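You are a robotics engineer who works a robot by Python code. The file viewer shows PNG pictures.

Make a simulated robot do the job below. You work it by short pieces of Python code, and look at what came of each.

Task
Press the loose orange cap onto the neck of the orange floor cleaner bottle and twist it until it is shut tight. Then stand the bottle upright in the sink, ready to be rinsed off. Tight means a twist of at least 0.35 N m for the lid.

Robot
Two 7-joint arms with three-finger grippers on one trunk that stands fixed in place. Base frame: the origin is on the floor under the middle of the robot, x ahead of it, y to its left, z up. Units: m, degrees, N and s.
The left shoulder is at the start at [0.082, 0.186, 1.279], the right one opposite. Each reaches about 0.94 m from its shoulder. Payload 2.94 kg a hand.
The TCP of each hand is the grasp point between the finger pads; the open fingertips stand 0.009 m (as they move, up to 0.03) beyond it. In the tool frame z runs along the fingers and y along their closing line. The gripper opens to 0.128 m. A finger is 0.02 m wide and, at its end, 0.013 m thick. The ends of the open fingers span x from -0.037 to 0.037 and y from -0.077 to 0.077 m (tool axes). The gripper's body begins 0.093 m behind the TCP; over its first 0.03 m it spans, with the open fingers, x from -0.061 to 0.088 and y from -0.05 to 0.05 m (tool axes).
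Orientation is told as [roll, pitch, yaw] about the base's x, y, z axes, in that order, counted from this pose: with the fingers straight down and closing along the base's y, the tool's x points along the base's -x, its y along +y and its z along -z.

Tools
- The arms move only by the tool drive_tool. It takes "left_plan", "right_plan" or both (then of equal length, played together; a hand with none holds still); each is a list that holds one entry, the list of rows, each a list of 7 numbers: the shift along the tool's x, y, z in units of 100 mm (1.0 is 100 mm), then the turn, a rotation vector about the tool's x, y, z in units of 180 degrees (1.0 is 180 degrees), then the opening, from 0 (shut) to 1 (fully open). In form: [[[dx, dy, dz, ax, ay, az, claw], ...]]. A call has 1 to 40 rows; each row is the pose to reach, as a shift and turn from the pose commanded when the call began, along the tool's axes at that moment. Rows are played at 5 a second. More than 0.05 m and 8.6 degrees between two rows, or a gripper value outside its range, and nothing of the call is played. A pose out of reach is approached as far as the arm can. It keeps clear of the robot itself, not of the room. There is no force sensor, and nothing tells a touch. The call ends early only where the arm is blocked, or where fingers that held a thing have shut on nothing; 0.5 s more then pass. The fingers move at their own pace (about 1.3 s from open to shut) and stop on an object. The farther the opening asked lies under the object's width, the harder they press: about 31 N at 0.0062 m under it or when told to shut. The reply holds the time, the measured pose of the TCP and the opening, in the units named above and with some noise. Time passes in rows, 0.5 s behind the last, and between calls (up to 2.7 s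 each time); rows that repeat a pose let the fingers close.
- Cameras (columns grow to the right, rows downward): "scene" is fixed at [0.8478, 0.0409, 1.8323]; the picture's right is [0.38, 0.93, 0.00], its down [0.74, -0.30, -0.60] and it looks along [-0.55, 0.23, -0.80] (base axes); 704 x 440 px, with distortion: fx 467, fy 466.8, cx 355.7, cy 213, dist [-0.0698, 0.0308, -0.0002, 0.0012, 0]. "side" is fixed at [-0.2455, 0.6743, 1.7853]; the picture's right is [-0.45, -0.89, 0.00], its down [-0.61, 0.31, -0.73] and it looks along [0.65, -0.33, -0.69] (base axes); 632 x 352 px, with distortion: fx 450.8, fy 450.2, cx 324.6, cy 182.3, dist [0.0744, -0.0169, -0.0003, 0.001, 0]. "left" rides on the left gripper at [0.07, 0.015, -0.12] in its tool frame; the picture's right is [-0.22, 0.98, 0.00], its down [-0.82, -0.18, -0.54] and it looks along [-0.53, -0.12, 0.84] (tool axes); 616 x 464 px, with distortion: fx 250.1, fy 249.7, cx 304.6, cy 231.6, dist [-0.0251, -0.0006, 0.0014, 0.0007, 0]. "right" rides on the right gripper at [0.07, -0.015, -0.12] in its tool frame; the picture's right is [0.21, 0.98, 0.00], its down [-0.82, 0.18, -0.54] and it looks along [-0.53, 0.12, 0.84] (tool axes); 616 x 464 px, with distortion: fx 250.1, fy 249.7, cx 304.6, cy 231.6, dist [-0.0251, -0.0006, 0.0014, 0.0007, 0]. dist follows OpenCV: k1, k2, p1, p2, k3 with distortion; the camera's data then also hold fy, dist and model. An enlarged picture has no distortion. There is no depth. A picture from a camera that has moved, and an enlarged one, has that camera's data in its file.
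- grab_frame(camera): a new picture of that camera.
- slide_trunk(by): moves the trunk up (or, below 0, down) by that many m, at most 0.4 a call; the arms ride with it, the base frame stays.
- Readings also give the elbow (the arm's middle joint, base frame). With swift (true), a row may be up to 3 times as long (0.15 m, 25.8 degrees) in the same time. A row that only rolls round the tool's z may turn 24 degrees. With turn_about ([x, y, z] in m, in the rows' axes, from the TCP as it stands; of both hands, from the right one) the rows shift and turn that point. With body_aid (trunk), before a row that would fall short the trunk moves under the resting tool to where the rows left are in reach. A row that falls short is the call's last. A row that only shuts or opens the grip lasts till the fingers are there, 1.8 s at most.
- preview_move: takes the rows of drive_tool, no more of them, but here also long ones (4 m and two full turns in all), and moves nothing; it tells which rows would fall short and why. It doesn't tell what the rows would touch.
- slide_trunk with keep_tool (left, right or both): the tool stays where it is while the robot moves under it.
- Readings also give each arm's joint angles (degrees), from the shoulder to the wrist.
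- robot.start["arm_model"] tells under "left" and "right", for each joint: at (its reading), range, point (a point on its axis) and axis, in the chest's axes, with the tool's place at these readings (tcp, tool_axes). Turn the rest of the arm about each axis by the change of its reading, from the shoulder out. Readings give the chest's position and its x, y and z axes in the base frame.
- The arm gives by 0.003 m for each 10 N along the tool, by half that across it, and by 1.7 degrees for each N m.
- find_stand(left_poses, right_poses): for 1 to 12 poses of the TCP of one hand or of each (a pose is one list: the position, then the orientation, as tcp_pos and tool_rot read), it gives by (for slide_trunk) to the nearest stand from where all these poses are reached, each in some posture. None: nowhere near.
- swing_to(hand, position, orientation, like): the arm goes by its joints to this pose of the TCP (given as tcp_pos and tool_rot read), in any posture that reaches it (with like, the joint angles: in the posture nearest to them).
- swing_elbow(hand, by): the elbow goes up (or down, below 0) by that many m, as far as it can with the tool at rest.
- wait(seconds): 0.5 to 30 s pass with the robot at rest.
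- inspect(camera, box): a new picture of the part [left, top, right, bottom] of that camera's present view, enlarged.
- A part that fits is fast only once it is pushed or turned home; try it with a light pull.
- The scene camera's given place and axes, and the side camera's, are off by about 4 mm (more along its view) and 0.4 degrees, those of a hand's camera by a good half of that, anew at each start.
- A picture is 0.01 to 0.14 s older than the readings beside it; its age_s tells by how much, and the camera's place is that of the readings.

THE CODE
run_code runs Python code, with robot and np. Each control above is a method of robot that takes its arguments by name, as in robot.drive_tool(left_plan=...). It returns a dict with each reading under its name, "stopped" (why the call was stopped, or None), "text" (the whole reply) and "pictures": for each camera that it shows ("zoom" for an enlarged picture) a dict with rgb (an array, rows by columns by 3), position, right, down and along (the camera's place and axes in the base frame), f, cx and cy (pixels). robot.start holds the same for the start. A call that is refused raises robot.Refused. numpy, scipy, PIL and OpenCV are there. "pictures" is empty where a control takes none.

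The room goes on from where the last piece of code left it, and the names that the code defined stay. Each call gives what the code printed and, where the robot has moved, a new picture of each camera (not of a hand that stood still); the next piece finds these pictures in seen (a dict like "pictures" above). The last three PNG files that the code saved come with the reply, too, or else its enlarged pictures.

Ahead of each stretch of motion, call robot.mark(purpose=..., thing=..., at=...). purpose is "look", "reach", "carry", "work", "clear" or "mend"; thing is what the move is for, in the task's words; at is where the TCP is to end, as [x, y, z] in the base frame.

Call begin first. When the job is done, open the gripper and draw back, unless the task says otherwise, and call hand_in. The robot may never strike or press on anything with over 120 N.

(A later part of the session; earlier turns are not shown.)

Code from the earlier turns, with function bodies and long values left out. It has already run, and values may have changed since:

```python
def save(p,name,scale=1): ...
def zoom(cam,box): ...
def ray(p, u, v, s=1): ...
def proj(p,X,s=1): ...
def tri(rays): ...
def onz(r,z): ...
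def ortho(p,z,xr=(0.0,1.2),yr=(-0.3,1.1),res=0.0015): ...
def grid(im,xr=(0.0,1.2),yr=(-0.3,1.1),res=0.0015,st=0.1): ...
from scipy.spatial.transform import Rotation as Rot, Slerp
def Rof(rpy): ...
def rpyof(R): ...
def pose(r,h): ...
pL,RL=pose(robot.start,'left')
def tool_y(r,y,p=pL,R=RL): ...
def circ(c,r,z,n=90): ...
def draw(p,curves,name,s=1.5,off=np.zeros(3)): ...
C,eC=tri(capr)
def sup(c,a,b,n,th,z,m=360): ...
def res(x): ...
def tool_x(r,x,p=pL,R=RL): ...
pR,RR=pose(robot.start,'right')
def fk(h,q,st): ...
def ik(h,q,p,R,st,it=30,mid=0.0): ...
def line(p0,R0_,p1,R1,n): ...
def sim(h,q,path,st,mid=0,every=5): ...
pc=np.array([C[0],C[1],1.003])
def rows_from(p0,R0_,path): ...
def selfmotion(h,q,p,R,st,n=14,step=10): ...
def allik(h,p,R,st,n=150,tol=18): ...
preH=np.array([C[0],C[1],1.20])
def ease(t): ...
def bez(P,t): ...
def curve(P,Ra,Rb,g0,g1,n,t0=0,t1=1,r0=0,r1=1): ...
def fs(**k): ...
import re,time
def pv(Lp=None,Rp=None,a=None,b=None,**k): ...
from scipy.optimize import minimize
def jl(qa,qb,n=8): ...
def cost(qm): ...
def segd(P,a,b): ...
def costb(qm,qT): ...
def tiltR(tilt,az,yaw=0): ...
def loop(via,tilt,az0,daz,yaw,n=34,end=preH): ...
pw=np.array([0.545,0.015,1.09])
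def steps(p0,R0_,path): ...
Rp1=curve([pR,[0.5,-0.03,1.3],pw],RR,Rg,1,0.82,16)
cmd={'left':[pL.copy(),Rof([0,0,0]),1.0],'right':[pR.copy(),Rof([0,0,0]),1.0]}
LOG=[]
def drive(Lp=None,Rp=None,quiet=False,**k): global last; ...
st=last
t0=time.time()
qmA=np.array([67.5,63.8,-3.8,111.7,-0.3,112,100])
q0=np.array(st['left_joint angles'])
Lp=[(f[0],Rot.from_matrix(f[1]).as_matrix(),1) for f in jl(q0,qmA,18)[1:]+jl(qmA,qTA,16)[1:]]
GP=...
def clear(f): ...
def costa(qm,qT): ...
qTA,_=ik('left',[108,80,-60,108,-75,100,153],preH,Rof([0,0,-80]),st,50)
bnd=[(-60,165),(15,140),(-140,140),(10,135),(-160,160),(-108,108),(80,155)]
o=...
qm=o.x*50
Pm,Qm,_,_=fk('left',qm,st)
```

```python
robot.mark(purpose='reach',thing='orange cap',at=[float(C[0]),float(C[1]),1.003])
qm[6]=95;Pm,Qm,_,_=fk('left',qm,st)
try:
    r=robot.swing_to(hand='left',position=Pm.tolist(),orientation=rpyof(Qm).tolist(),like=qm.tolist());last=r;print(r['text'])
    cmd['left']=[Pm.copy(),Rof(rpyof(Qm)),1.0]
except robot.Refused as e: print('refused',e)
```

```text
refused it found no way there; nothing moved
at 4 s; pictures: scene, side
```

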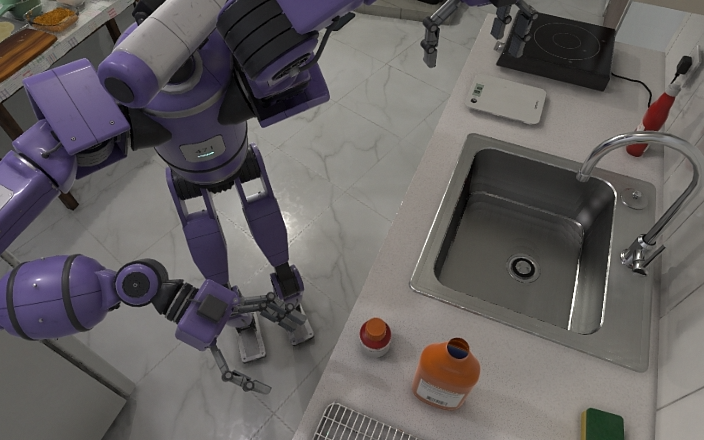

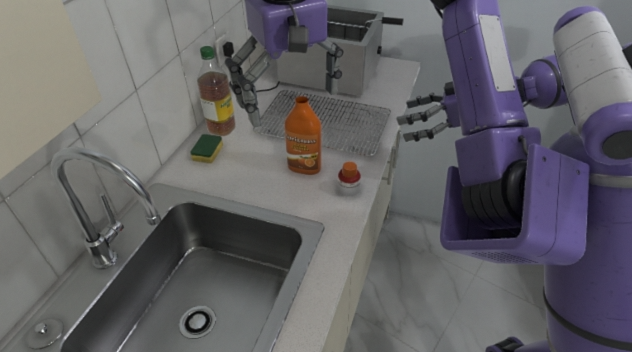

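```python
def costa(qm,qT,cl,dev):
    A=jl(q0,qm,7);B=jl(qm,qT,5);F=A+B[1:]
    P=np.array([f[0] for f in F]);W=np.array([f[2][5] for f in F])
    c=np.linalg.norm(np.diff(P,axis=0),axis=1).sum()+0.2*np.linalg.norm(np.diff(W,axis=0),axis=1).sum()
    c+=0.04*sum(Rot.from_matrix(a[1].T@b[1]).magnitude() for a,b in zip(F[:-1],F[1:]))
    c+=100*np.sum(np.clip(1.33-W[:,2],0,1)**2)+400*sum(max(0,cl-clear(f))**2 for f in F)+300*np.sum(np.clip(W[:,1]-0.53,0,1)**2)
    c+=300*np.sum(np.clip(segd(P[:8],P[0],P[7])-dev,0,1)**2)+100*np.sum(np.clip(segd(P[7:],P[7],P[-1])-0.16,0,1)**2)
    c+=300*np.sum(np.clip(min(P[0,2],P[7,2])-P[:8,2],0,1)**2)
    return c
cands=[]
for cl,dev in((0.12,0.13),(0.12,0.09)):
    o=minimize(lambda x:costa(x*50,qTA,cl,dev),np.array([70,50,25,80,-10,105,100])/50,bounds=np.array(bnd)/50,method='L-BFGS-B',options=dict(maxiter=60));qm=o.x*50;print(np.round(qm,1),o.fun);cands.append(qm)
    for f in jl(q0,qm,6)+jl(qm,qTA,6): print('  ',np.round(f[0],3),np.round(f[1][:,2],2),'wr',np.round(f[2][5],3),'el',np.round(f[2][3],3),round(clear(f),3))
    Lp=[(f[0],Rot.from_matrix(f[1]).as_matrix(),1) for f in jl(q0,qm,18)[1:]+jl(qm,qTA,18)[1:]]
    print(pv(Lp+[(pc,Lp[-1][1],1)]))
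```

```text
[ 50.9  55.8  31.4  91.7 -13.2 108.  140. ] 1.1779879517472946
   [0.317 0.446 1.4  ] [-0.  0. -1.] wr [0.317 0.446 1.638] el [0.347 0.129 1.523] 0.138
   [0.251 0.475 1.381] [-0.4   0.   -0.92] wr [0.346 0.475 1.599] el [0.411 0.184 1.441] 0.134
   [0.201 0.472 1.4  ] [-0.72 -0.1  -0.69] wr [0.372 0.494 1.564] el [0.44  0.244 1.348] 0.132
   [0.191 0.441 1.436] [-0.88 -0.27 -0.38] wr [0.401 0.506 1.526] el [0.435 0.306 1.256] 0.125
   [0.227 0.395 1.457] [-0.87 -0.49 -0.09] wr [0.434 0.512 1.478] el [0.398 0.367 1.176] 0.12
   [0.297 0.351 1.436] [-0.7  -0.7   0.09] wr [0.465 0.519 1.414] el [0.336 0.422 1.117] 0.12
   [0.368 0.324 1.358] [-0.48 -0.87  0.12] wr [0.484 0.53  1.33 ] el [0.259 0.47  1.085] 0.126
   [0.368 0.324 1.358] [-0.48 -0.87  0.12] wr [0.484 0.53  1.33 ] el [0.259 0.47  1.085] 0.126
   [0.405 0.24  1.346] [-0.49 -0.86 -0.14] wr [0.522 0.445 1.379] el [0.296 0.465 1.129] 0.119
   [0.43  0.177 1.318] [-0.46 -0.79 -0.41] wr [0.539 0.365 1.415] el [0.322 0.461 1.175] 0.122
   [0.453 0.142 1.282] [-0.38 -0.66 -0.65] wr [0.543 0.299 1.437] el [0.336 0.457 1.222] 0.134
   [0.478 0.138 1.245] [-0.26 -0.47 -0.84] wr [0.541 0.249 1.446] el [0.341 0.454 1.268] 0.154
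   [0.505 0.162 1.216] [-0.13 -0.24 -0.96] wr [0.535 0.219 1.445] el [0.335 0.454 1.31 ] 0.159
   [0.53  0.207 1.2  ] [ 0.  0. -1.] wr [0.53  0.207 1.438] el [0.322 0.457 1.347] 0.165
left hand would fall short: (row 10: the arm would meet the robot's body; short by 0.017 m and 11.0 degrees; another posture of the arm reaches the last pose; with body_aid the robot looks for a place from which the rows are in re
[ 65.3  40.5  30.   88.8  -0.5 108.   92.7] 1.2218286080180967
   [0.317 0.446 1.4  ] [-0.  0. -1.] wr [0.317 0.446 1.638] el [0.347 0.129 1.523] 0.138
   [0.27  0.469 1.392] [-0.34  0.06 -0.94] wr [0.351 0.456 1.615] el [0.404 0.165 1.452] 0.134
   [0.235 0.469 1.407] [-0.65  0.04 -0.76] wr [0.39  0.459 1.588] el [0.439 0.205 1.37 ] 0.131
   [0.228 0.448 1.433] [-0.87 -0.04 -0.49] wr [0.435 0.457 1.55 ] el [0.449 0.248 1.285] 0.124
   [0.252 0.413 1.451] [-0.97 -0.18 -0.19] wr [0.482 0.454 1.495] el [0.435 0.293 1.203] 0.12
   [0.302 0.371 1.442] [-0.93 -0.35  0.09] wr [0.524 0.454 1.419] el [0.398 0.337 1.129] 0.12
   [0.363 0.332 1.393] [-0.79 -0.53  0.3 ] wr [0.552 0.458 1.321] el [0.342 0.379 1.07 ] 0.122
   [0.363 0.332 1.393] [-0.79 -0.53  0.3 ] wr [0.552 0.458 1.321] el [0.342 0.379 1.07 ] 0.122
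   [0.383 0.223 1.407] [-0.75 -0.66  0.04] wr [0.562 0.379 1.396] el [0.364 0.391 1.123] 0.12
   [0.401 0.14  1.381] [-0.66 -0.7  -0.26] wr [0.558 0.307 1.444] el [0.375 0.402 1.176] 0.119
   [0.426 0.096 1.332] [-0.51 -0.65 -0.56] wr [0.548 0.25  1.466] el [0.376 0.414 1.227] 0.128
   [0.46  0.096 1.276] [-0.33 -0.49 -0.81] wr [0.54  0.213 1.468] el [0.366 0.427 1.274] 0.146
   [0.498 0.136 1.23 ] [-0.15 -0.26 -0.95] wr [0.534 0.199 1.457] el [0.348 0.441 1.314] 0.16
   [0.53  0.207 1.2  ] [ 0.  0. -1.] wr [0.53  0.207 1.438] el [0.322 0.457 1.347] 0.165
left hand would fall short: (row 13: the arm would meet the robot's body; short by 0.02 m and 8.0 degrees; another posture of the arm reaches the last pose; with body_aid the robot looks for a place from which the rows are in reac
at 4 s; pictures: scene, side
```

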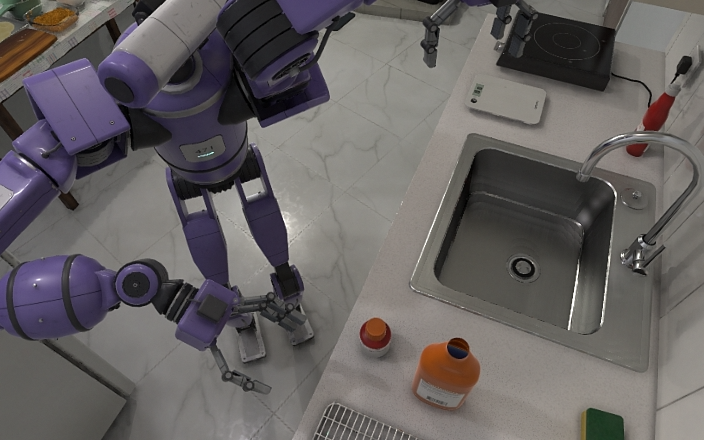

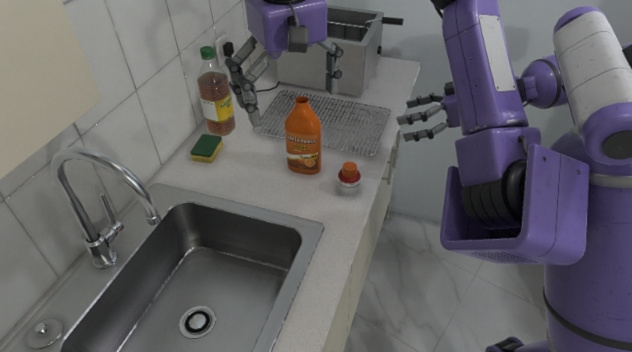

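```python
def swing(qm,like=True):
    global last
    Pm,Qm,_,_=fk('left',qm,st)
    try:
        r=robot.swing_to(hand='left',position=Pm.tolist(),orientation=rpyof(Qm).tolist(),like=list(map(float,qm)));last=r;print(r['text'])
        cmd['left']=[Pm.copy(),Rof(rpyof(Qm)),1.0];return True
    except robot.Refused as e: print('refused',e);return False
for qm in cands:
    if swing(qm):break
```

```text
refused it found no way there; nothing moved
refused it found no way there; nothing moved
at 4 s; pictures: scene, side
```

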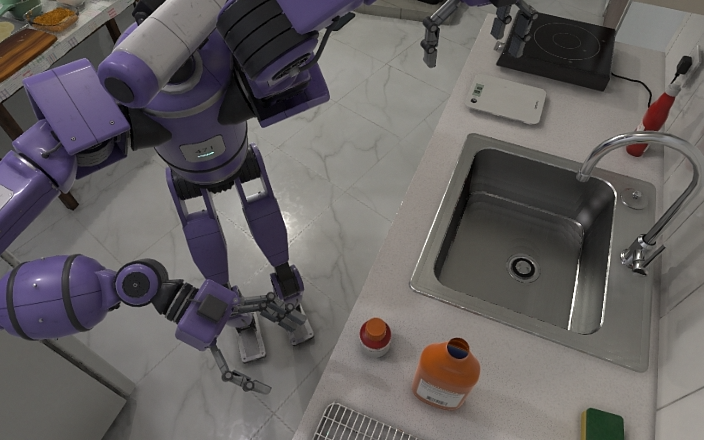

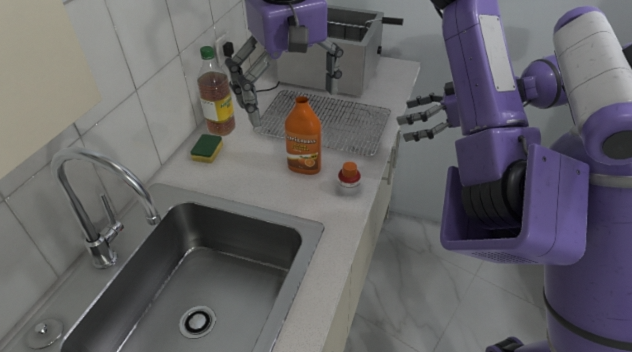

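```python
for qm in cands:
  for t in np.linspace(0,1,9)[1:]:
    q=q0+(qm-q0)*t;f=fk('left',q,st)
    print(np.round(q),pv([(f[0],Rot.from_matrix(f[1]).as_matrix(),1)])[27:])
print([m for m in dir(robot) if not m.startswith('_')])
```

```text
[142.  24.  73.  98.  36. 106.  88.] 
[129.  28.  67.  97.  29. 106.  95.]  row 1 (row 1: the arm would meet the robot's body; short by 0.022 m and 12.0 degrees; another posture of the arm reaches the last pose; with body_aid the robot looks for a place from which the rows are 
[116.  33.  61.  96.  22. 107. 103.] 
[103.  38.  55.  95.  15. 107. 110.] 
[ 90.  42.  49.  94.   8. 107. 118.]  row 1 (row 1: the arm would meet the robot's body; short by 0.028 m and 30.0 degrees; another posture of the arm reaches the last pose; with body_aid the robot looks for a place from which the rows are 
[ 77.  47.  43.  94.   1. 107. 125.]  row 1 (row 1: the arm would meet the robot's body; short by 0.044 m and 66.0 degrees; another posture of the arm reaches the last pose; with body_aid the robot looks for a place from which the rows are 
[ 64.  51.  37.  93.  -6. 108. 133.]  row 1 (row 1: joint 1, 6 at its end (1 is at the shoulder); short by 0.083 m and 133.0 degrees; another posture of the arm reaches the last pose; with body_aid the robot looks for a place from which the
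[ 51.  56.  31.  92. -13. 108. 140.]  row 1 (row 1: joint 1, 6 at its end (1 is at the shoulder); short by 0.1 m and 106.0 degrees; another posture of the arm reaches the last pose; with body_aid the robot looks for a place from which the r
[144.  22.  73.  98.  38. 106.  82.] 
[133.  25.  67.  97.  33. 106.  84.] 
[122.  27.  61.  95.  27. 107.  85.] 
[110.  30.  55.  94.  22. 107.  87.] 
[ 99.  33.  48.  93.  16. 107.  88.]  row 1 (row 1: the arm would meet the robot's body; short by 0.053 m and 56.0 degrees; another posture of the arm reaches the last pose; with body_aid the robot looks for a place from which the rows are 
[ 88.  35.  42.  91.  11. 107.  90.]  row 1 (row 1: the arm would meet the robot's body; short by 0.014 m and 19.0 degrees; another posture of the arm reaches the last pose; with body_aid the robot looks for a place from which the rows are 
[ 77.  38.  36.  90.   5. 108.  91.]  row 1 (row 1: the arm would meet the robot's body; short by 0.03 m and 44.0 degrees; another posture of the arm reaches the last pose; with body_aid the robot looks for a place from which the rows are i
[ 65.  40.  30.  89.  -1. 108.  93.]  row 1 (row 1: the arm would meet the robot's body; short by 0.082 m and 103.0 degrees; another posture of the arm reaches the last pose; with body_aid the robot looks for a place from which the rows are
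['Refused', 'start']
at 4 s; pictures: scene, side
```

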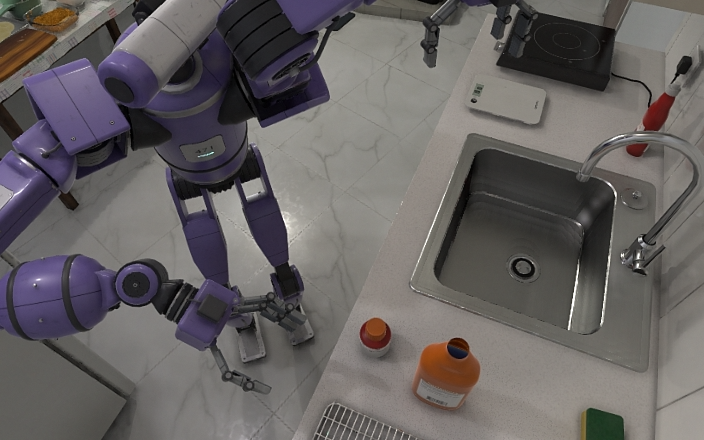

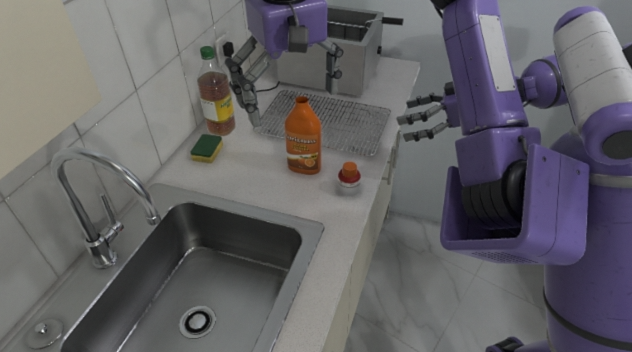

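```python
qTA,_=ik('left',[135,81,-94,106,-66,91,151],preH,Rof([0,0,-80]),st,50);print(qTA)
cands=[]
for q6 in(95,82):
    bnd=[(-60,165),(15,140),(-140,140),(10,135),(-160,160),(-q6,q6),(80,100)]
    o=minimize(lambda x:costa(x*50,qTA,0.11,0.15),np.array([50,55,25,90,-10,q6,90])/50,bounds=np.array(bnd)/50,method='L-BFGS-B',options=dict(maxiter=60));qm=o.x*50;print(np.round(qm,1),o.fun);cands.append(qm)
    for f in jl(q0,qm,6)+jl(qm,qTA,6): print('  ',np.round(f[0],3),np.round(f[1][:,2],2),'wr',np.round(f[2][5],3),'el',np.round(f[2][3],3),round(clear(f),3))
```

```text
[135.1683  81.491  -93.7949 105.6294 -65.5381  91.1838 150.6878]
[ 45.5  58.4  31.5  94.8 -14.9  95.  100. ] 1.364364442097174
   [0.317 0.446 1.4  ] [-0.  0. -1.] wr [0.317 0.446 1.638] el [0.347 0.129 1.523] 0.138
   [0.243 0.483 1.378] [-0.43  0.02 -0.9 ] wr [0.345 0.479 1.593] el [0.413 0.188 1.436] 0.136
   [0.184 0.482 1.404] [-0.77 -0.07 -0.64] wr [0.367 0.5   1.555] el [0.441 0.252 1.338] 0.12
   [0.171 0.448 1.451] [-0.92 -0.27 -0.28] wr [0.391 0.512 1.517] el [0.43  0.319 1.243] 0.111
   [0.216 0.395 1.484] [-0.86 -0.51  0.06] wr [0.42  0.517 1.471] el [0.385 0.382 1.163] 0.109
   [0.302 0.343 1.467] [-0.61 -0.75  0.24] wr [0.449 0.522 1.408] el [0.315 0.439 1.109] 0.115
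   [0.393 0.31  1.379] [-0.31 -0.92  0.23] wr [0.466 0.53  1.325] el [0.232 0.486 1.086] 0.13
   [0.393 0.31  1.379] [-0.31 -0.92  0.23] wr [0.466 0.53  1.325] el [0.232 0.486 1.086] 0.13
   [0.429 0.2   1.364] [-0.4  -0.92 -0.05] wr [0.524 0.418 1.376] el [0.29  0.474 1.139] 0.132
   [0.446 0.119 1.329] [-0.42 -0.83 -0.36] wr [0.546 0.318 1.414] el [0.328 0.461 1.2  ] 0.139
   [0.461 0.081 1.283] [-0.36 -0.68 -0.64] wr [0.548 0.243 1.435] el [0.345 0.451 1.264] 0.151
   [0.484 0.088 1.24 ] [-0.25 -0.47 -0.85] wr [0.543 0.2   1.442] el [0.343 0.445 1.324] 0.168
   [0.51  0.134 1.212] [-0.12 -0.23 -0.97] wr [0.537 0.189 1.441] el [0.325 0.444 1.377] 0.183
   [0.53  0.207 1.2  ] [ 0.  0. -1.] wr [0.53  0.207 1.438] el [0.295 0.449 1.418] 0.192
[ 47.6  55.7  30.7  91.9 -20.   82.   90. ] 1.7585560941280356
   [0.317 0.446 1.4  ] [-0.  0. -1.] wr [0.317 0.446 1.638] el [0.347 0.129 1.523] 0.138
   [0.24  0.489 1.386] [-0.45  0.06 -0.89] wr [0.348 0.475 1.597] el [0.412 0.185 1.438] 0.138
   [0.181 0.491 1.423] [-0.82 -0.01 -0.58] wr [0.376 0.494 1.56 ] el [0.442 0.246 1.341] 0.127
   [0.175 0.456 1.484] [-0.97 -0.21 -0.15] wr [0.406 0.505 1.519] el [0.434 0.309 1.246] 0.127
   [0.237 0.401 1.526] [-0.85 -0.47  0.25] wr [0.439 0.512 1.467] el [0.393 0.37  1.165] 0.139
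   [0.346 0.347 1.507] [-0.51 -0.72  0.46] wr [0.469 0.52  1.398] el [0.326 0.426 1.106] 0.164
   [0.46  0.316 1.405] [-0.1  -0.91  0.41] wr [0.484 0.532 1.308] el [0.245 0.473 1.077] 0.198
   [0.46  0.316 1.405] [-0.1  -0.91  0.41] wr [0.484 0.532 1.308] el [0.245 0.473 1.077] 0.198
   [0.483 0.186 1.39 ] [-0.23 -0.97  0.09] wr [0.538 0.416 1.369] el [0.301 0.463 1.134] 0.189
   [0.485 0.096 1.35 ] [-0.3  -0.92 -0.27] wr [0.556 0.314 1.414] el [0.337 0.452 1.198] 0.186
   [0.489 0.058 1.296] [-0.28 -0.76 -0.59] wr [0.555 0.238 1.437] el [0.351 0.444 1.264] 0.186
   [0.502 0.071 1.247] [-0.19 -0.52 -0.83] wr [0.547 0.196 1.445] el [0.347 0.44  1.325] 0.19
   [0.52  0.126 1.214] [-0.08 -0.26 -0.96] wr [0.539 0.187 1.443] el [0.327 0.442 1.378] 0.191
   [0.53  0.207 1.2  ] [ 0.  0. -1.] wr [0.53  0.207 1.438] el [0.295 0.449 1.418] 0.192
at 4 s; pictures: none, as the robot has not moved
```

```python
for qm in cands:
    t0=time.time();ok=swing(qm);print(time.time()-t0)
    if ok:break
```

```text
refused it found no way there; nothing moved
0.1466689109802246
refused it found no way there; nothing moved
0.1430654525756836
at 4 s; pictures: scene, side
```

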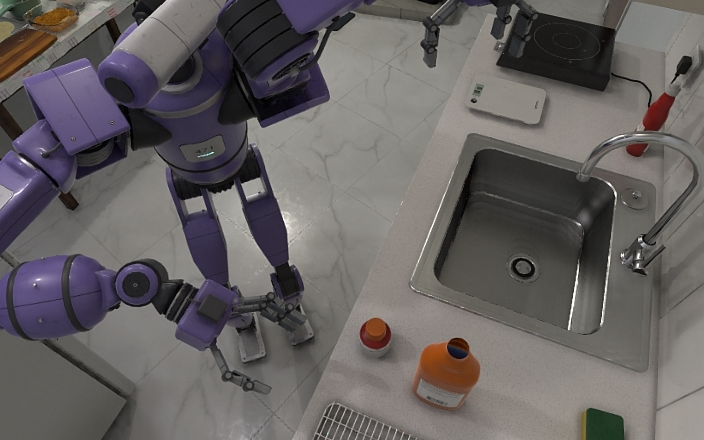

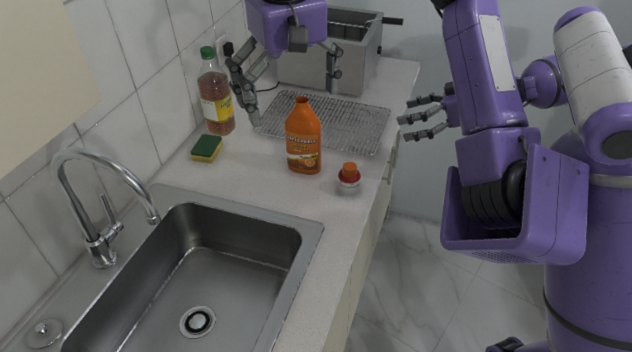

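```python
qm=cands[0]
for t in(0.9,0.8,0.7,0.6,0.5,0.4,0.3):
    t0=time.time();ok=swing(q0+(qm-q0)*t);print(t,time.time()-t0)
    if ok:break
```

```text
refused it found no way there; nothing moved
0.9 0.15369892120361328
refused it found no way there; nothing moved
0.8 0.14497709274291992
refused it found no way there; nothing moved
0.7 0.171708345413208
refused it found no way there; nothing moved
0.6 0.19443821907043457
clock: 9.1
left_tcp_pos: [0.1717, 0.4466, 1.4509]
left_tool_rot: [70.8, 33.7, 95.2]
left_opening: 0.1283
left_joint angles: [164.7, 29.2, 110.3, 97.6, 151.3, -111.3, -14.9]
left_elbow: [0.3123, 0.1877, 1.5637]
right_tcp_pos: [0.5452, 0.0146, 1.0894]
right_tool_rot: [0.1, -64.9, 47.5]
right_opening: 0.1069
right_joint angles: [80.4, 72.2, -63.7, 135.2, -154.0, 38.9, -117.7]
right_elbow: [0.3205, -0.4719, 1.2171]
trunk travel left (down, up): [-0.46, 0.087]
chest position: [0.0401, -0.0007, 1.2549]
chest axes: [[0.92, 0.0, -0.3919], [0.0, 1.0, 0.0], [0.3919, 0.0, 0.92]]
0.5 6.539391040802002
at 9 s; pictures: scene, left, side
```

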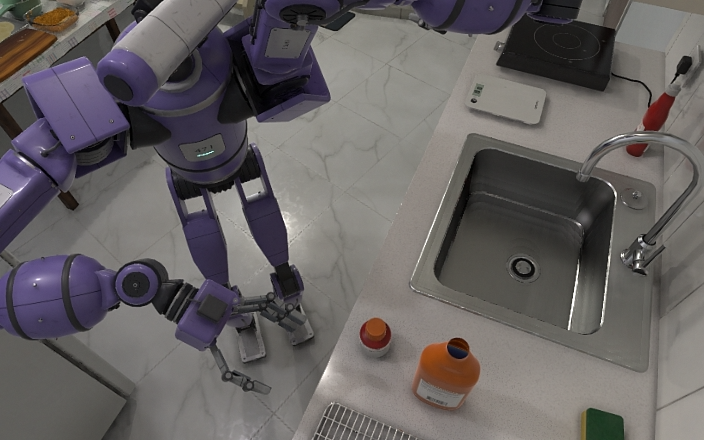

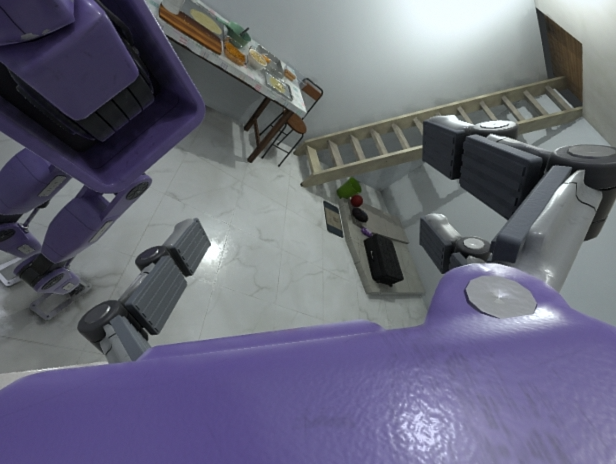

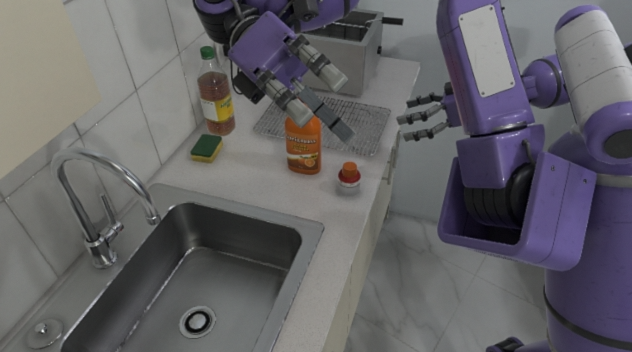

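```python
st=last;q0=np.array(st['left_joint angles'])
print(cmd['left'][0],pose(st,'left')[0])
def pvl(Lp,**k): return pv(Lp,None,a=cmd['left'][:2],**k)
def fkpath(nodes,ns):
    out=[]
    for a,b,n in zip(nodes[:-1],nodes[1:],ns): out+=[(f[0],Rot.from_matrix(f[1]).as_matrix(),1) for f in jl(np.array(a,float),np.array(b,float),n)[1:]]
    return out
qTb,_=ik('left',[125,81,-80,106,110,-95,30],preH,Rof([0,0,-20]),st,50);print(qTb)
for f in jl(q0,qTb,10): print('  ',np.round(f[0],3),np.round(f[1][:,2],2),'wr',np.round(f[2][5],3),'el',np.round(f[2][3],3),round(clear(f),3))
for mids in([],[[100,40,20,90,140,-112,0]],[[100,40,20,90,110,-112,0]],[[75,45,20,90,130,-112,0]],[[75,45,20,90,100,-112,0]],[[110,30,20,70,120,-112,0]]):
    nodes=[q0]+mids+[qTb]
    Lp=fkpath(nodes,[36//(len(nodes)-1)]*3)
    print(mids,pvl(Lp+[(pc,Lp[-1][1],1)])[:140])
```

```text
[0.171  0.448  1.4515] [0.1717 0.4466 1.4509]
[124.6608  81.1077 -80.6058 105.5919 111.3533 -95.7417  32.6982]
   [0.172 0.447 1.452] [-0.92 -0.27 -0.27] wr [0.392 0.511 1.517] el [0.312 0.186 1.564] 0.108
   [0.086 0.439 1.499] [-0.84 -0.5  -0.23] wr [0.285 0.558 1.554] el [0.32  0.223 1.555] 0.116
   [0.023 0.389 1.552] [-0.68 -0.7  -0.21] wr [0.185 0.557 1.602] el [0.325 0.255 1.544] 0.126
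   [-0.002  0.308  1.603] [-0.47 -0.85 -0.22] wr [0.111 0.511 1.656] el [0.328 0.284 1.532] 0.139
   [0.023 0.212 1.64 ] [-0.23 -0.93 -0.28] wr [0.078 0.433 1.707] el [0.33  0.31  1.518] 0.146
   [0.094 0.121 1.652] [-0.   -0.92 -0.38] wr [0.095 0.341 1.743] el [0.331 0.333 1.503] 0.071
   [0.201 0.055 1.628] [ 0.19 -0.83 -0.53] wr [0.157 0.252 1.753] el [0.332 0.356 1.485] -0.008
   [0.323 0.028 1.565] [ 0.29 -0.66 -0.69] wr [0.253 0.185 1.729] el [0.332 0.379 1.464] -0.004
   [0.434 0.047 1.464] [ 0.3  -0.44 -0.84] wr [0.362 0.153 1.665] el [0.328 0.403 1.442] 0.101
   [0.51  0.11  1.337] [ 0.2  -0.21 -0.96] wr [0.462 0.161 1.565] el [0.32  0.429 1.417] 0.163
   [0.53  0.207 1.2  ] [ 0.  0. -1.] wr [0.53  0.207 1.438] el [0.305 0.455 1.393] 0.169
[] left hand would fall short: (row 11: the arm would meet the robot's body; short by 0.004 m and 1.0 degrees; another posture of the arm reach
[[100, 40, 20, 90, 140, -112, 0]] left hand would fall short: (row 3: the arm would meet the robot's body; short by 0.013 m and 5.0 degrees; another posture of the arm reache
[[100, 40, 20, 90, 110, -112, 0]] left hand would fall short: (row 3: the arm would meet the robot's body; short by 0.018 m and 6.0 degrees; another posture of the arm reache
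[[75, 45, 20, 90, 130, -112, 0]] left hand would fall short: (row 2: the arm would meet the robot's body; short by 0.005 m and 3.0 degrees; another posture of the arm reache
[[75, 45, 20, 90, 100, -112, 0]] left hand would fall short: (row 2: the arm would meet the robot's body; short by 0.008 m and 4.0 degrees; another posture of the arm reache
[[110, 30, 20, 70, 120, -112, 0]] left hand would fall short: (row 3: the arm would meet the robot's body; short by 0.007 m and 2.0 degrees; another posture of the arm reache
at 9 s; pictures: scene, side
```

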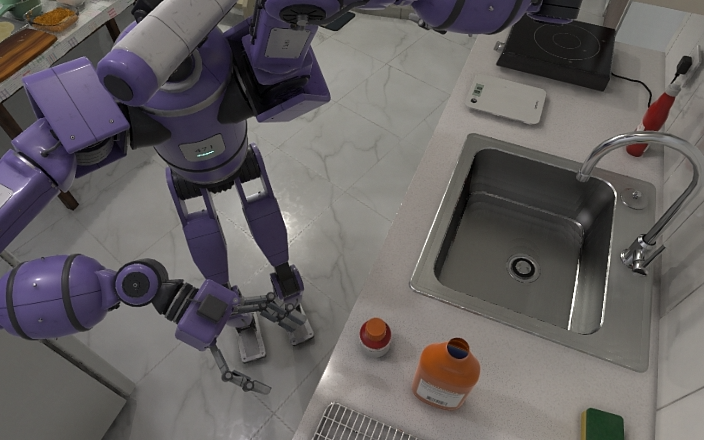

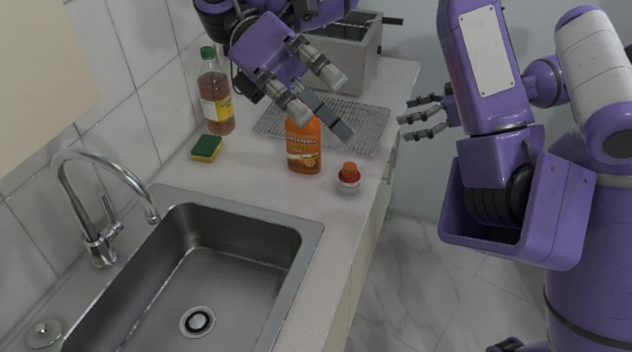

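```python
def bezq(nodes,n):
    return [fk('left',bez(nodes,t),st) for t in np.linspace(0,1,n+1)]
def cabd(P):
    P=np.atleast_2d(P);n_=(P[:,0]+P[:,1])/1.4142;s_=(P[:,1]-P[:,0])/1.4142
    return np.sqrt(np.clip(0.745-n_,0,9)**2+np.clip(0.24-s_,0,9)**2+np.clip(1.44-P[:,2],0,9)**2).min()
rng=np.random.default_rng(1);CC=[]
for i in range(260):
    m1=np.array([rng.uniform(60,165),rng.uniform(25,70),rng.uniform(-10,100),rng.uniform(40,125),rng.uniform(60,160),rng.uniform(-110,-50),rng.uniform(-15,40)])
    m2=np.array([rng.uniform(40,150),rng.uniform(35,90),rng.uniform(-70,30),rng.uniform(40,125),rng.uniform(60,160),rng.uniform(-110,-50),rng.uniform(20,100)])
    qe=qTb.copy();qe[6]=100
    F=bezq([q0,m1,m2,qe],10)
    P=np.array([f[0] for f in F]);W=np.array([f[2][5] for f in F])
    if min(cabd(P),cabd(W))<0.14 or min(clear(f) for f in F)<0.06 or W[:,2].min()<1.33 or P[:,2].min()<1.19: continue
    c=np.linalg.norm(np.diff(P,axis=0),axis=1).sum()+0.05*sum(Rot.from_matrix(a[1].T@b[1]).magnitude() for a,b in zip(F[:-1],F[1:]))
    CC.append((c,m1,m2,qe))
CC.sort(key=lambda a:a[0]);print(len(CC))
t0=time.time();good=[]
for c,m1,m2,qe in CC[:30]:
    Lp=[(f[0],Rot.from_matrix(f[1]).as_matrix(),1) for f in bezq([q0,m1,m2,qe],32)[1:]]
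    t=pvl(Lp+[(pc,Lp[-1][1],1)]);print(round(c,2),np.round(m1),np.round(m2),t[:90])
    if t.startswith('every'):good.append((c,m1,m2,qe))
    if time.time()-t0>45:break
```

```text
89
1.33 [104.  39.  62. 120. 159. -87. -13.] [ 110.   87.   25.   98.   97. -105.   57.] left hand would fall short: (row 5: the arm would meet the robot's body; short by 0.009 m 
1.37 [  68.   28.   -0.  111.  112. -102.   14.] [100.  62. -49.  77. 147. -87.  60.] left hand would fall short: (row 2: the arm would meet the robot's body; short by 0.037 m 
1.4 [ 94.  42.  -6.  77. 125. -91.  16.] [ 128.   64.   23.  106.  116. -105.   57.] left hand would fall short: (row 3: the arm would meet the robot's body; short by 0.03 m a
1.4 [ 71.  32.  55.  48. 101. -93.  21.] [118.  70. -10.  87. 137. -80.  37.] left hand would fall short: (row 2: the arm would meet the robot's body; short by 0.023 m 
1.41 [ 92.  45.   5.  74.  80. -94.  26.] [ 71.  62.  28. 122. 132. -78.  42.] left hand would fall short: (row 2: the arm would meet the robot's body; short by 0.018 m 
1.42 [ 106.   35.   43.  110.  149. -105.   -1.] [  74.   45.  -23.   45.   80. -106.   57.] left hand would fall short: (row 3: the arm would meet the robot's body; short by 0.024 m 
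1.46 [ 85.  29.  67.  41. 133. -65.  29.] [ 111.   87.  -32.   79.   89. -109.   55.] left hand would fall short: (row 4: the arm would meet the robot's body; short by 0.024 m
at 9 s; pictures: scene, side
```

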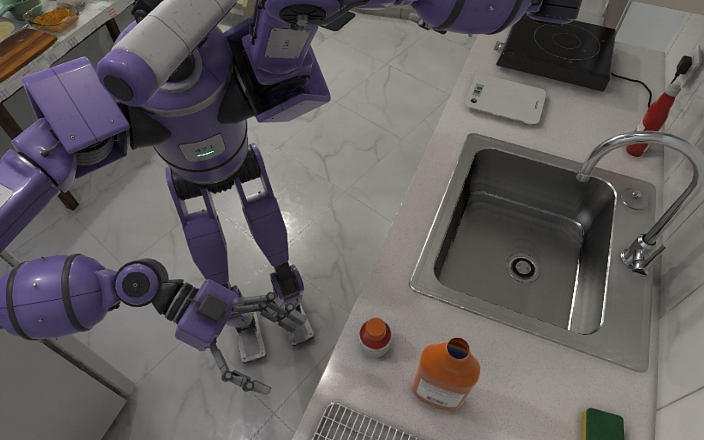

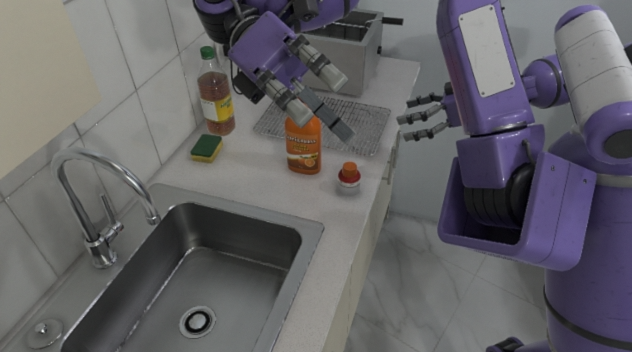

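```python
robot.mark(purpose='reach',thing='orange cap',at=[float(C[0]),float(C[1]),1.003])
qe,e=ik('left',[145,78,-100,106,120,-92,140],np.array([0.49,0.20,1.28]),Rof([0,0,90]),st,50);print(np.round(qe),e,fk('left',qe,st)[2][3])
t0=time.time();swing(qe);print(time.time()-t0)
```

```text
[149.  83. -99. 106. 122. -97. 142.] 1.585019322372032e-16 [0.2656 0.4453 1.4601]
refused it found no way there; nothing moved
0.1663649082183838
at 9 s; pictures: scene, side
```

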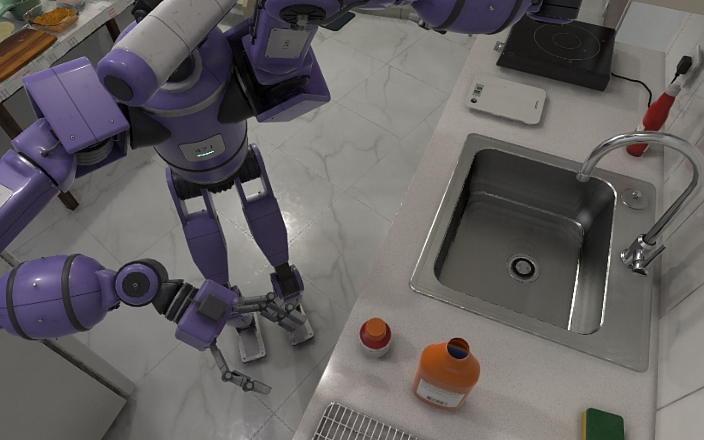

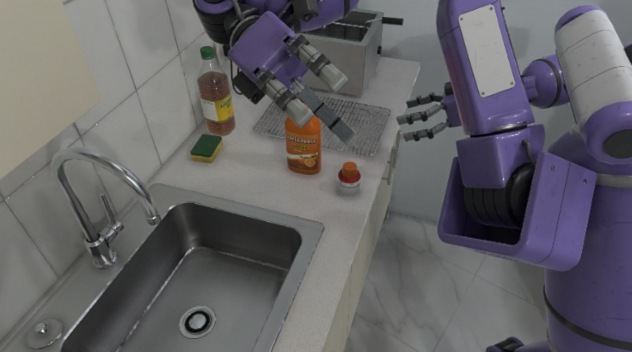

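```python
qs=np.array(robot.start['left_joint angles'])
F=jl(qs,q0,12);P=np.array([f[0] for f in F]);print(np.c_[P,segd(P,P[0],P[-1])],[round(cabd(f[0]+GP@f[1].T),3) for f in F])
t0=time.time();fs(left_poses=[[0.49,0.2,1.28,0,0,90]]);print(time.time()-t0)
t0=time.time();print(pvl([(cmd['left'][0]+[0,0,0.01],cmd['left'][1],1)]));print(time.time()-t0)
k1=zoom('side',[0,0,632,352]);save(k1,'k1.png',2)
k2=zoom('scene',[150,0,600,200]);save(k2,'k2.png',1.7)
k3=zoom('right',[400,260,616,400]);save(k3,'k3.png',1.5)
```

```text
[[0.3165 0.4458 1.3997 0.    ]
 [0.3487 0.5239 1.4014 0.0844]
 [0.3802 0.5938 1.4248 0.163 ]
 [0.4004 0.6514 1.4648 0.2314]
 [0.4013 0.6945 1.5125 0.2859]
 [0.3799 0.7216 1.5571 0.3237]
 [0.3386 0.7317 1.5884 0.3401]
 [0.2848 0.7239 1.5993 0.3287]
 [0.2292 0.6978 1.5878 0.2905]
 [0.1829 0.6537 1.5573 0.2319]
 [0.1552 0.5938 1.5167 0.1609]
 [0.1515 0.5226 1.4777 0.082 ]
 [0.1717 0.4474 1.4521 0.    ]] [np.float64(0.164), np.float64(0.097), np.float64(0.025), np.float64(0.005), np.float64(0.0), np.float64(0.0), np.float64(0.0), np.float64(0.0), np.float64(0.047), np.float64(0.082), np.float64(0.117), np.float64(0.153), np.float64(0.188)]
{'left_poses': [[0.49, 0.2, 1.28, 0.0, 0.0, 90.0]]} -> by: 0.0
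0.1521587371826172
every row is in reach
0.14401578903198242
at 9 s; pictures: scene, side, k1.png, k2.png, k3.png
```

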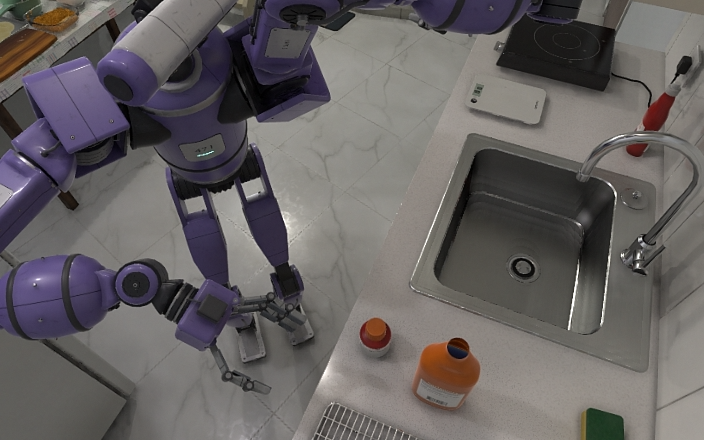

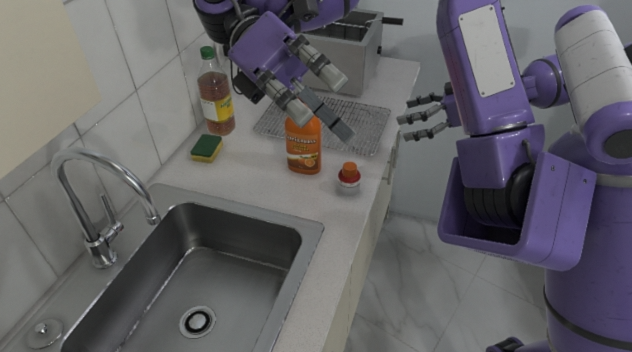

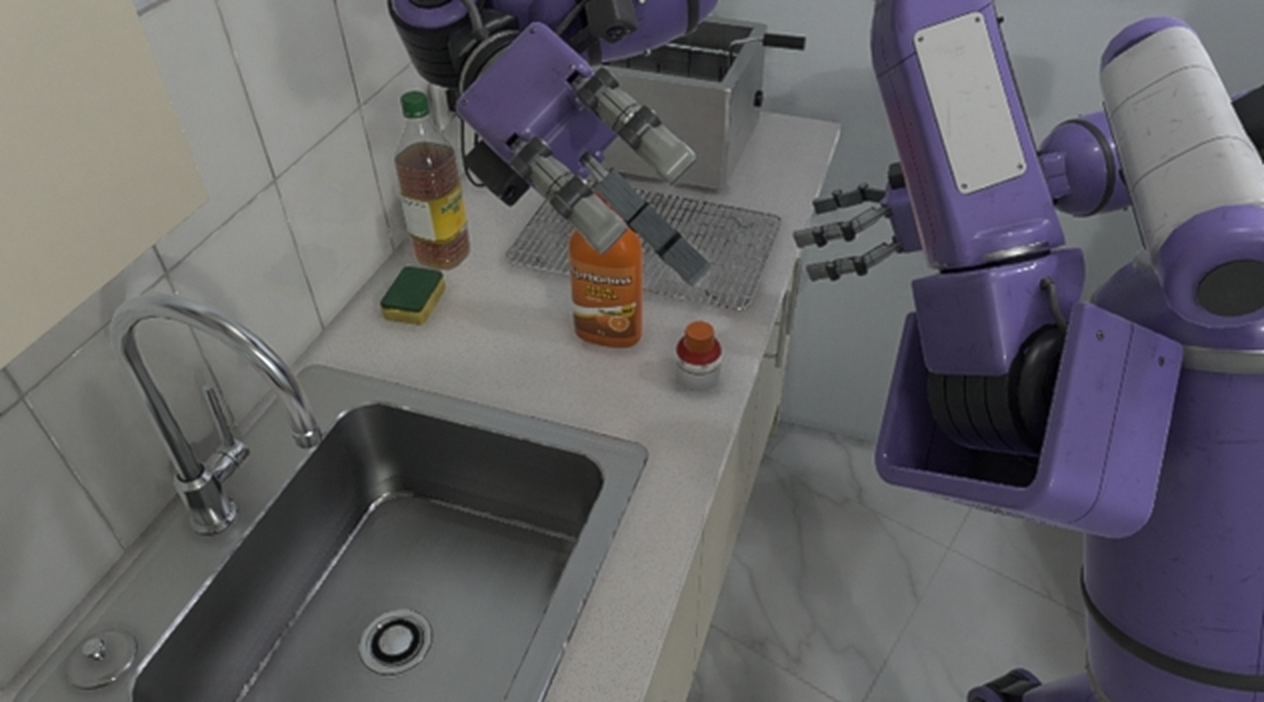

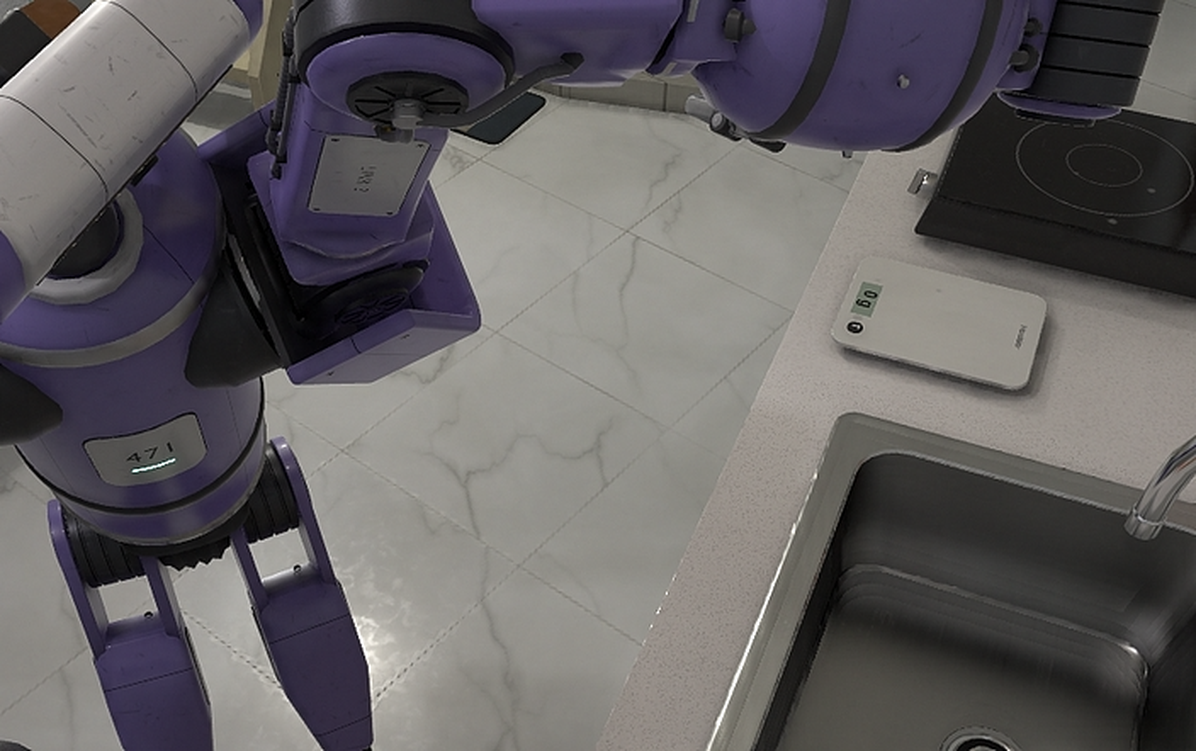

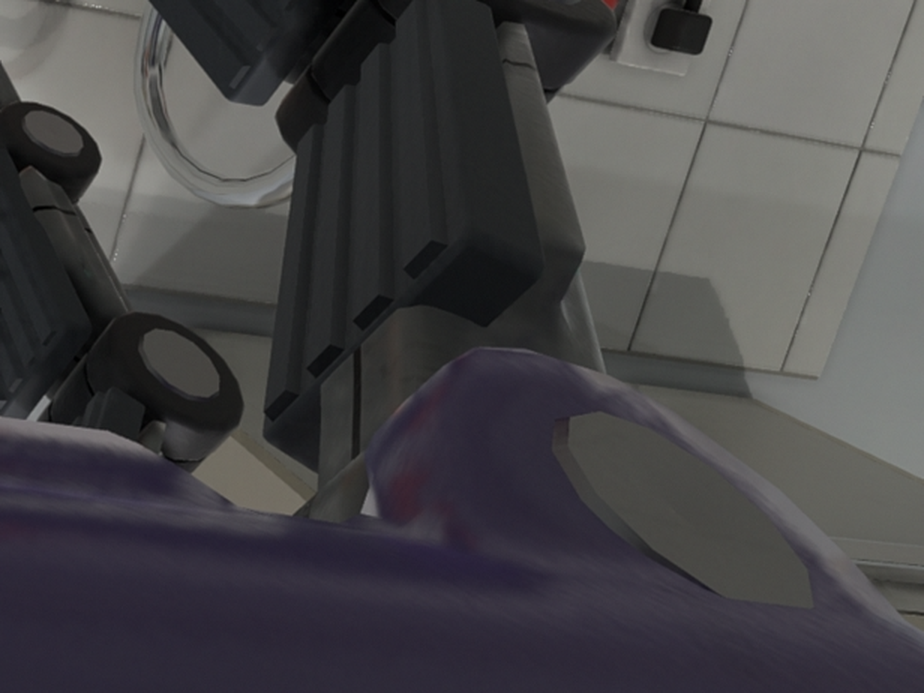

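```python
pe=np.array([0.48,0.20,1.31]);oe=[0,0,90]
t0=time.time()
try:
    r=robot.swing_to(hand='left',position=pe.tolist(),orientation=oe);last=r;print(r['text']);cmd['left']=[pe.copy(),Rof(oe),1.0]
except robot.Refused as e: print('refused',e)
print(time.time()-t0)
```

```text
refused it found no way there; nothing moved
5.282984256744385
at 9 s; pictures: scene, side
```

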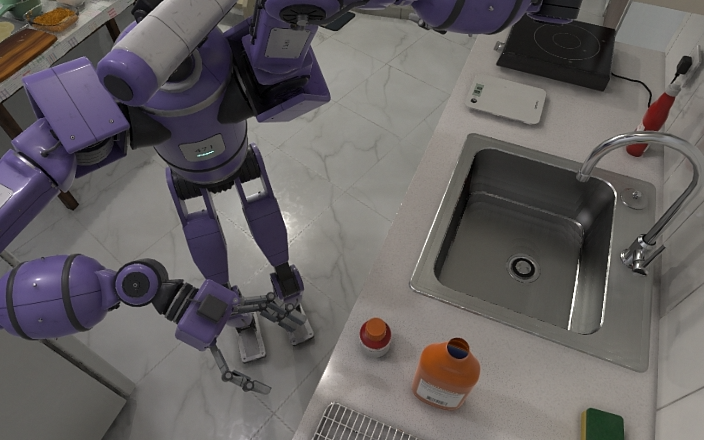

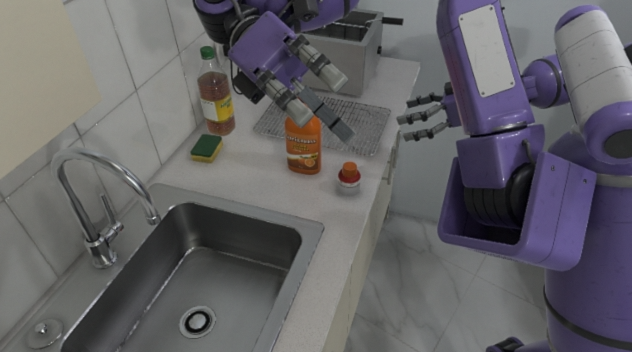

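```python
pcur,Rcur=cmd['left'][:2]
allik('left',pcur,Rcur,st,120,12);print()
selfmotion('left',q0,pcur,Rcur,st,10,10)
```

```text
[  98.   40.   54.   97. -164. -101.  -93.] [0.424 0.331 1.234]
[ 147.   25.   95.   98.  161. -103.  -34.] [0.385 0.176 1.485]
[ 158.   27.  105.   98.  155. -108.  -22.] [0.341 0.178 1.538]
[ 170.   32.  115.   98.  149. -114.   -9.] [0.285 0.198 1.584]
[ 74.  61.  37.  96.  33. 115.  57.] [0.323 0.462 1.19 ]
[100.  39.  55.  97.  15. 101.  90.] [0.429 0.319 1.242]
[114.  31.  67.  98.   4.  98. 108.] [0.445 0.252 1.308]
[144.  25.  92.  98. -17. 102. 142.] [0.396 0.178 1.467]
[158.  27. 105.  98. -25. 108. 158.] [0.341 0.178 1.538]

-4 [ 143.   25.   92.   98.  163. -102.  -38.] [0.397 0.178 1.466]
-3 [ 149.   25.   97.   98.  160. -104.  -33.] [0.379 0.175 1.493]
-2 [ 154.   26.  101.   98.  157. -106.  -27.] [0.358 0.176 1.519]
-1 [ 160.   28.  106.   98.  154. -108.  -21.] [0.335 0.18  1.543]
0 [ 165.   29.  110.   98.  151. -111.  -15.] [0.311 0.187 1.565]
1 [ 170.   32.  115.   98.  149. -114.   -9.] [0.285 0.198 1.584]
2 [ 170.   32.  115.   98.  149. -114.   -9.] [0.285 0.198 1.584]
3 [ 170.   32.  115.   98.  149. -114.   -9.] [0.285 0.198 1.584]
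4 [ 170.   32.  115.   98.  149. -114.   -9.] [0.285 0.198 1.584]
5 [ 170.   32.  115.   98.  149. -114.   -9.] [0.285 0.198 1.584]
6 [ 170.   32.  115.   98.  149. -114.   -9.] [0.285 0.198 1.584]
7 [ 170.   32.  115.   98.  149. -114.   -9.] [0.285 0.198 1.584]
8 [ 170.   32.  115.   98.  149. -114.   -9.] [0.285 0.198 1.584]
9 [ 170.   32.  115.   98.  149. -114.   -9.] [0.285 0.198 1.584]
10 [ 170.   32.  115.   98.  149. -114.   -9.] [0.285 0.198 1.584]
at 9 s; pictures: none, as the robot has not moved
```

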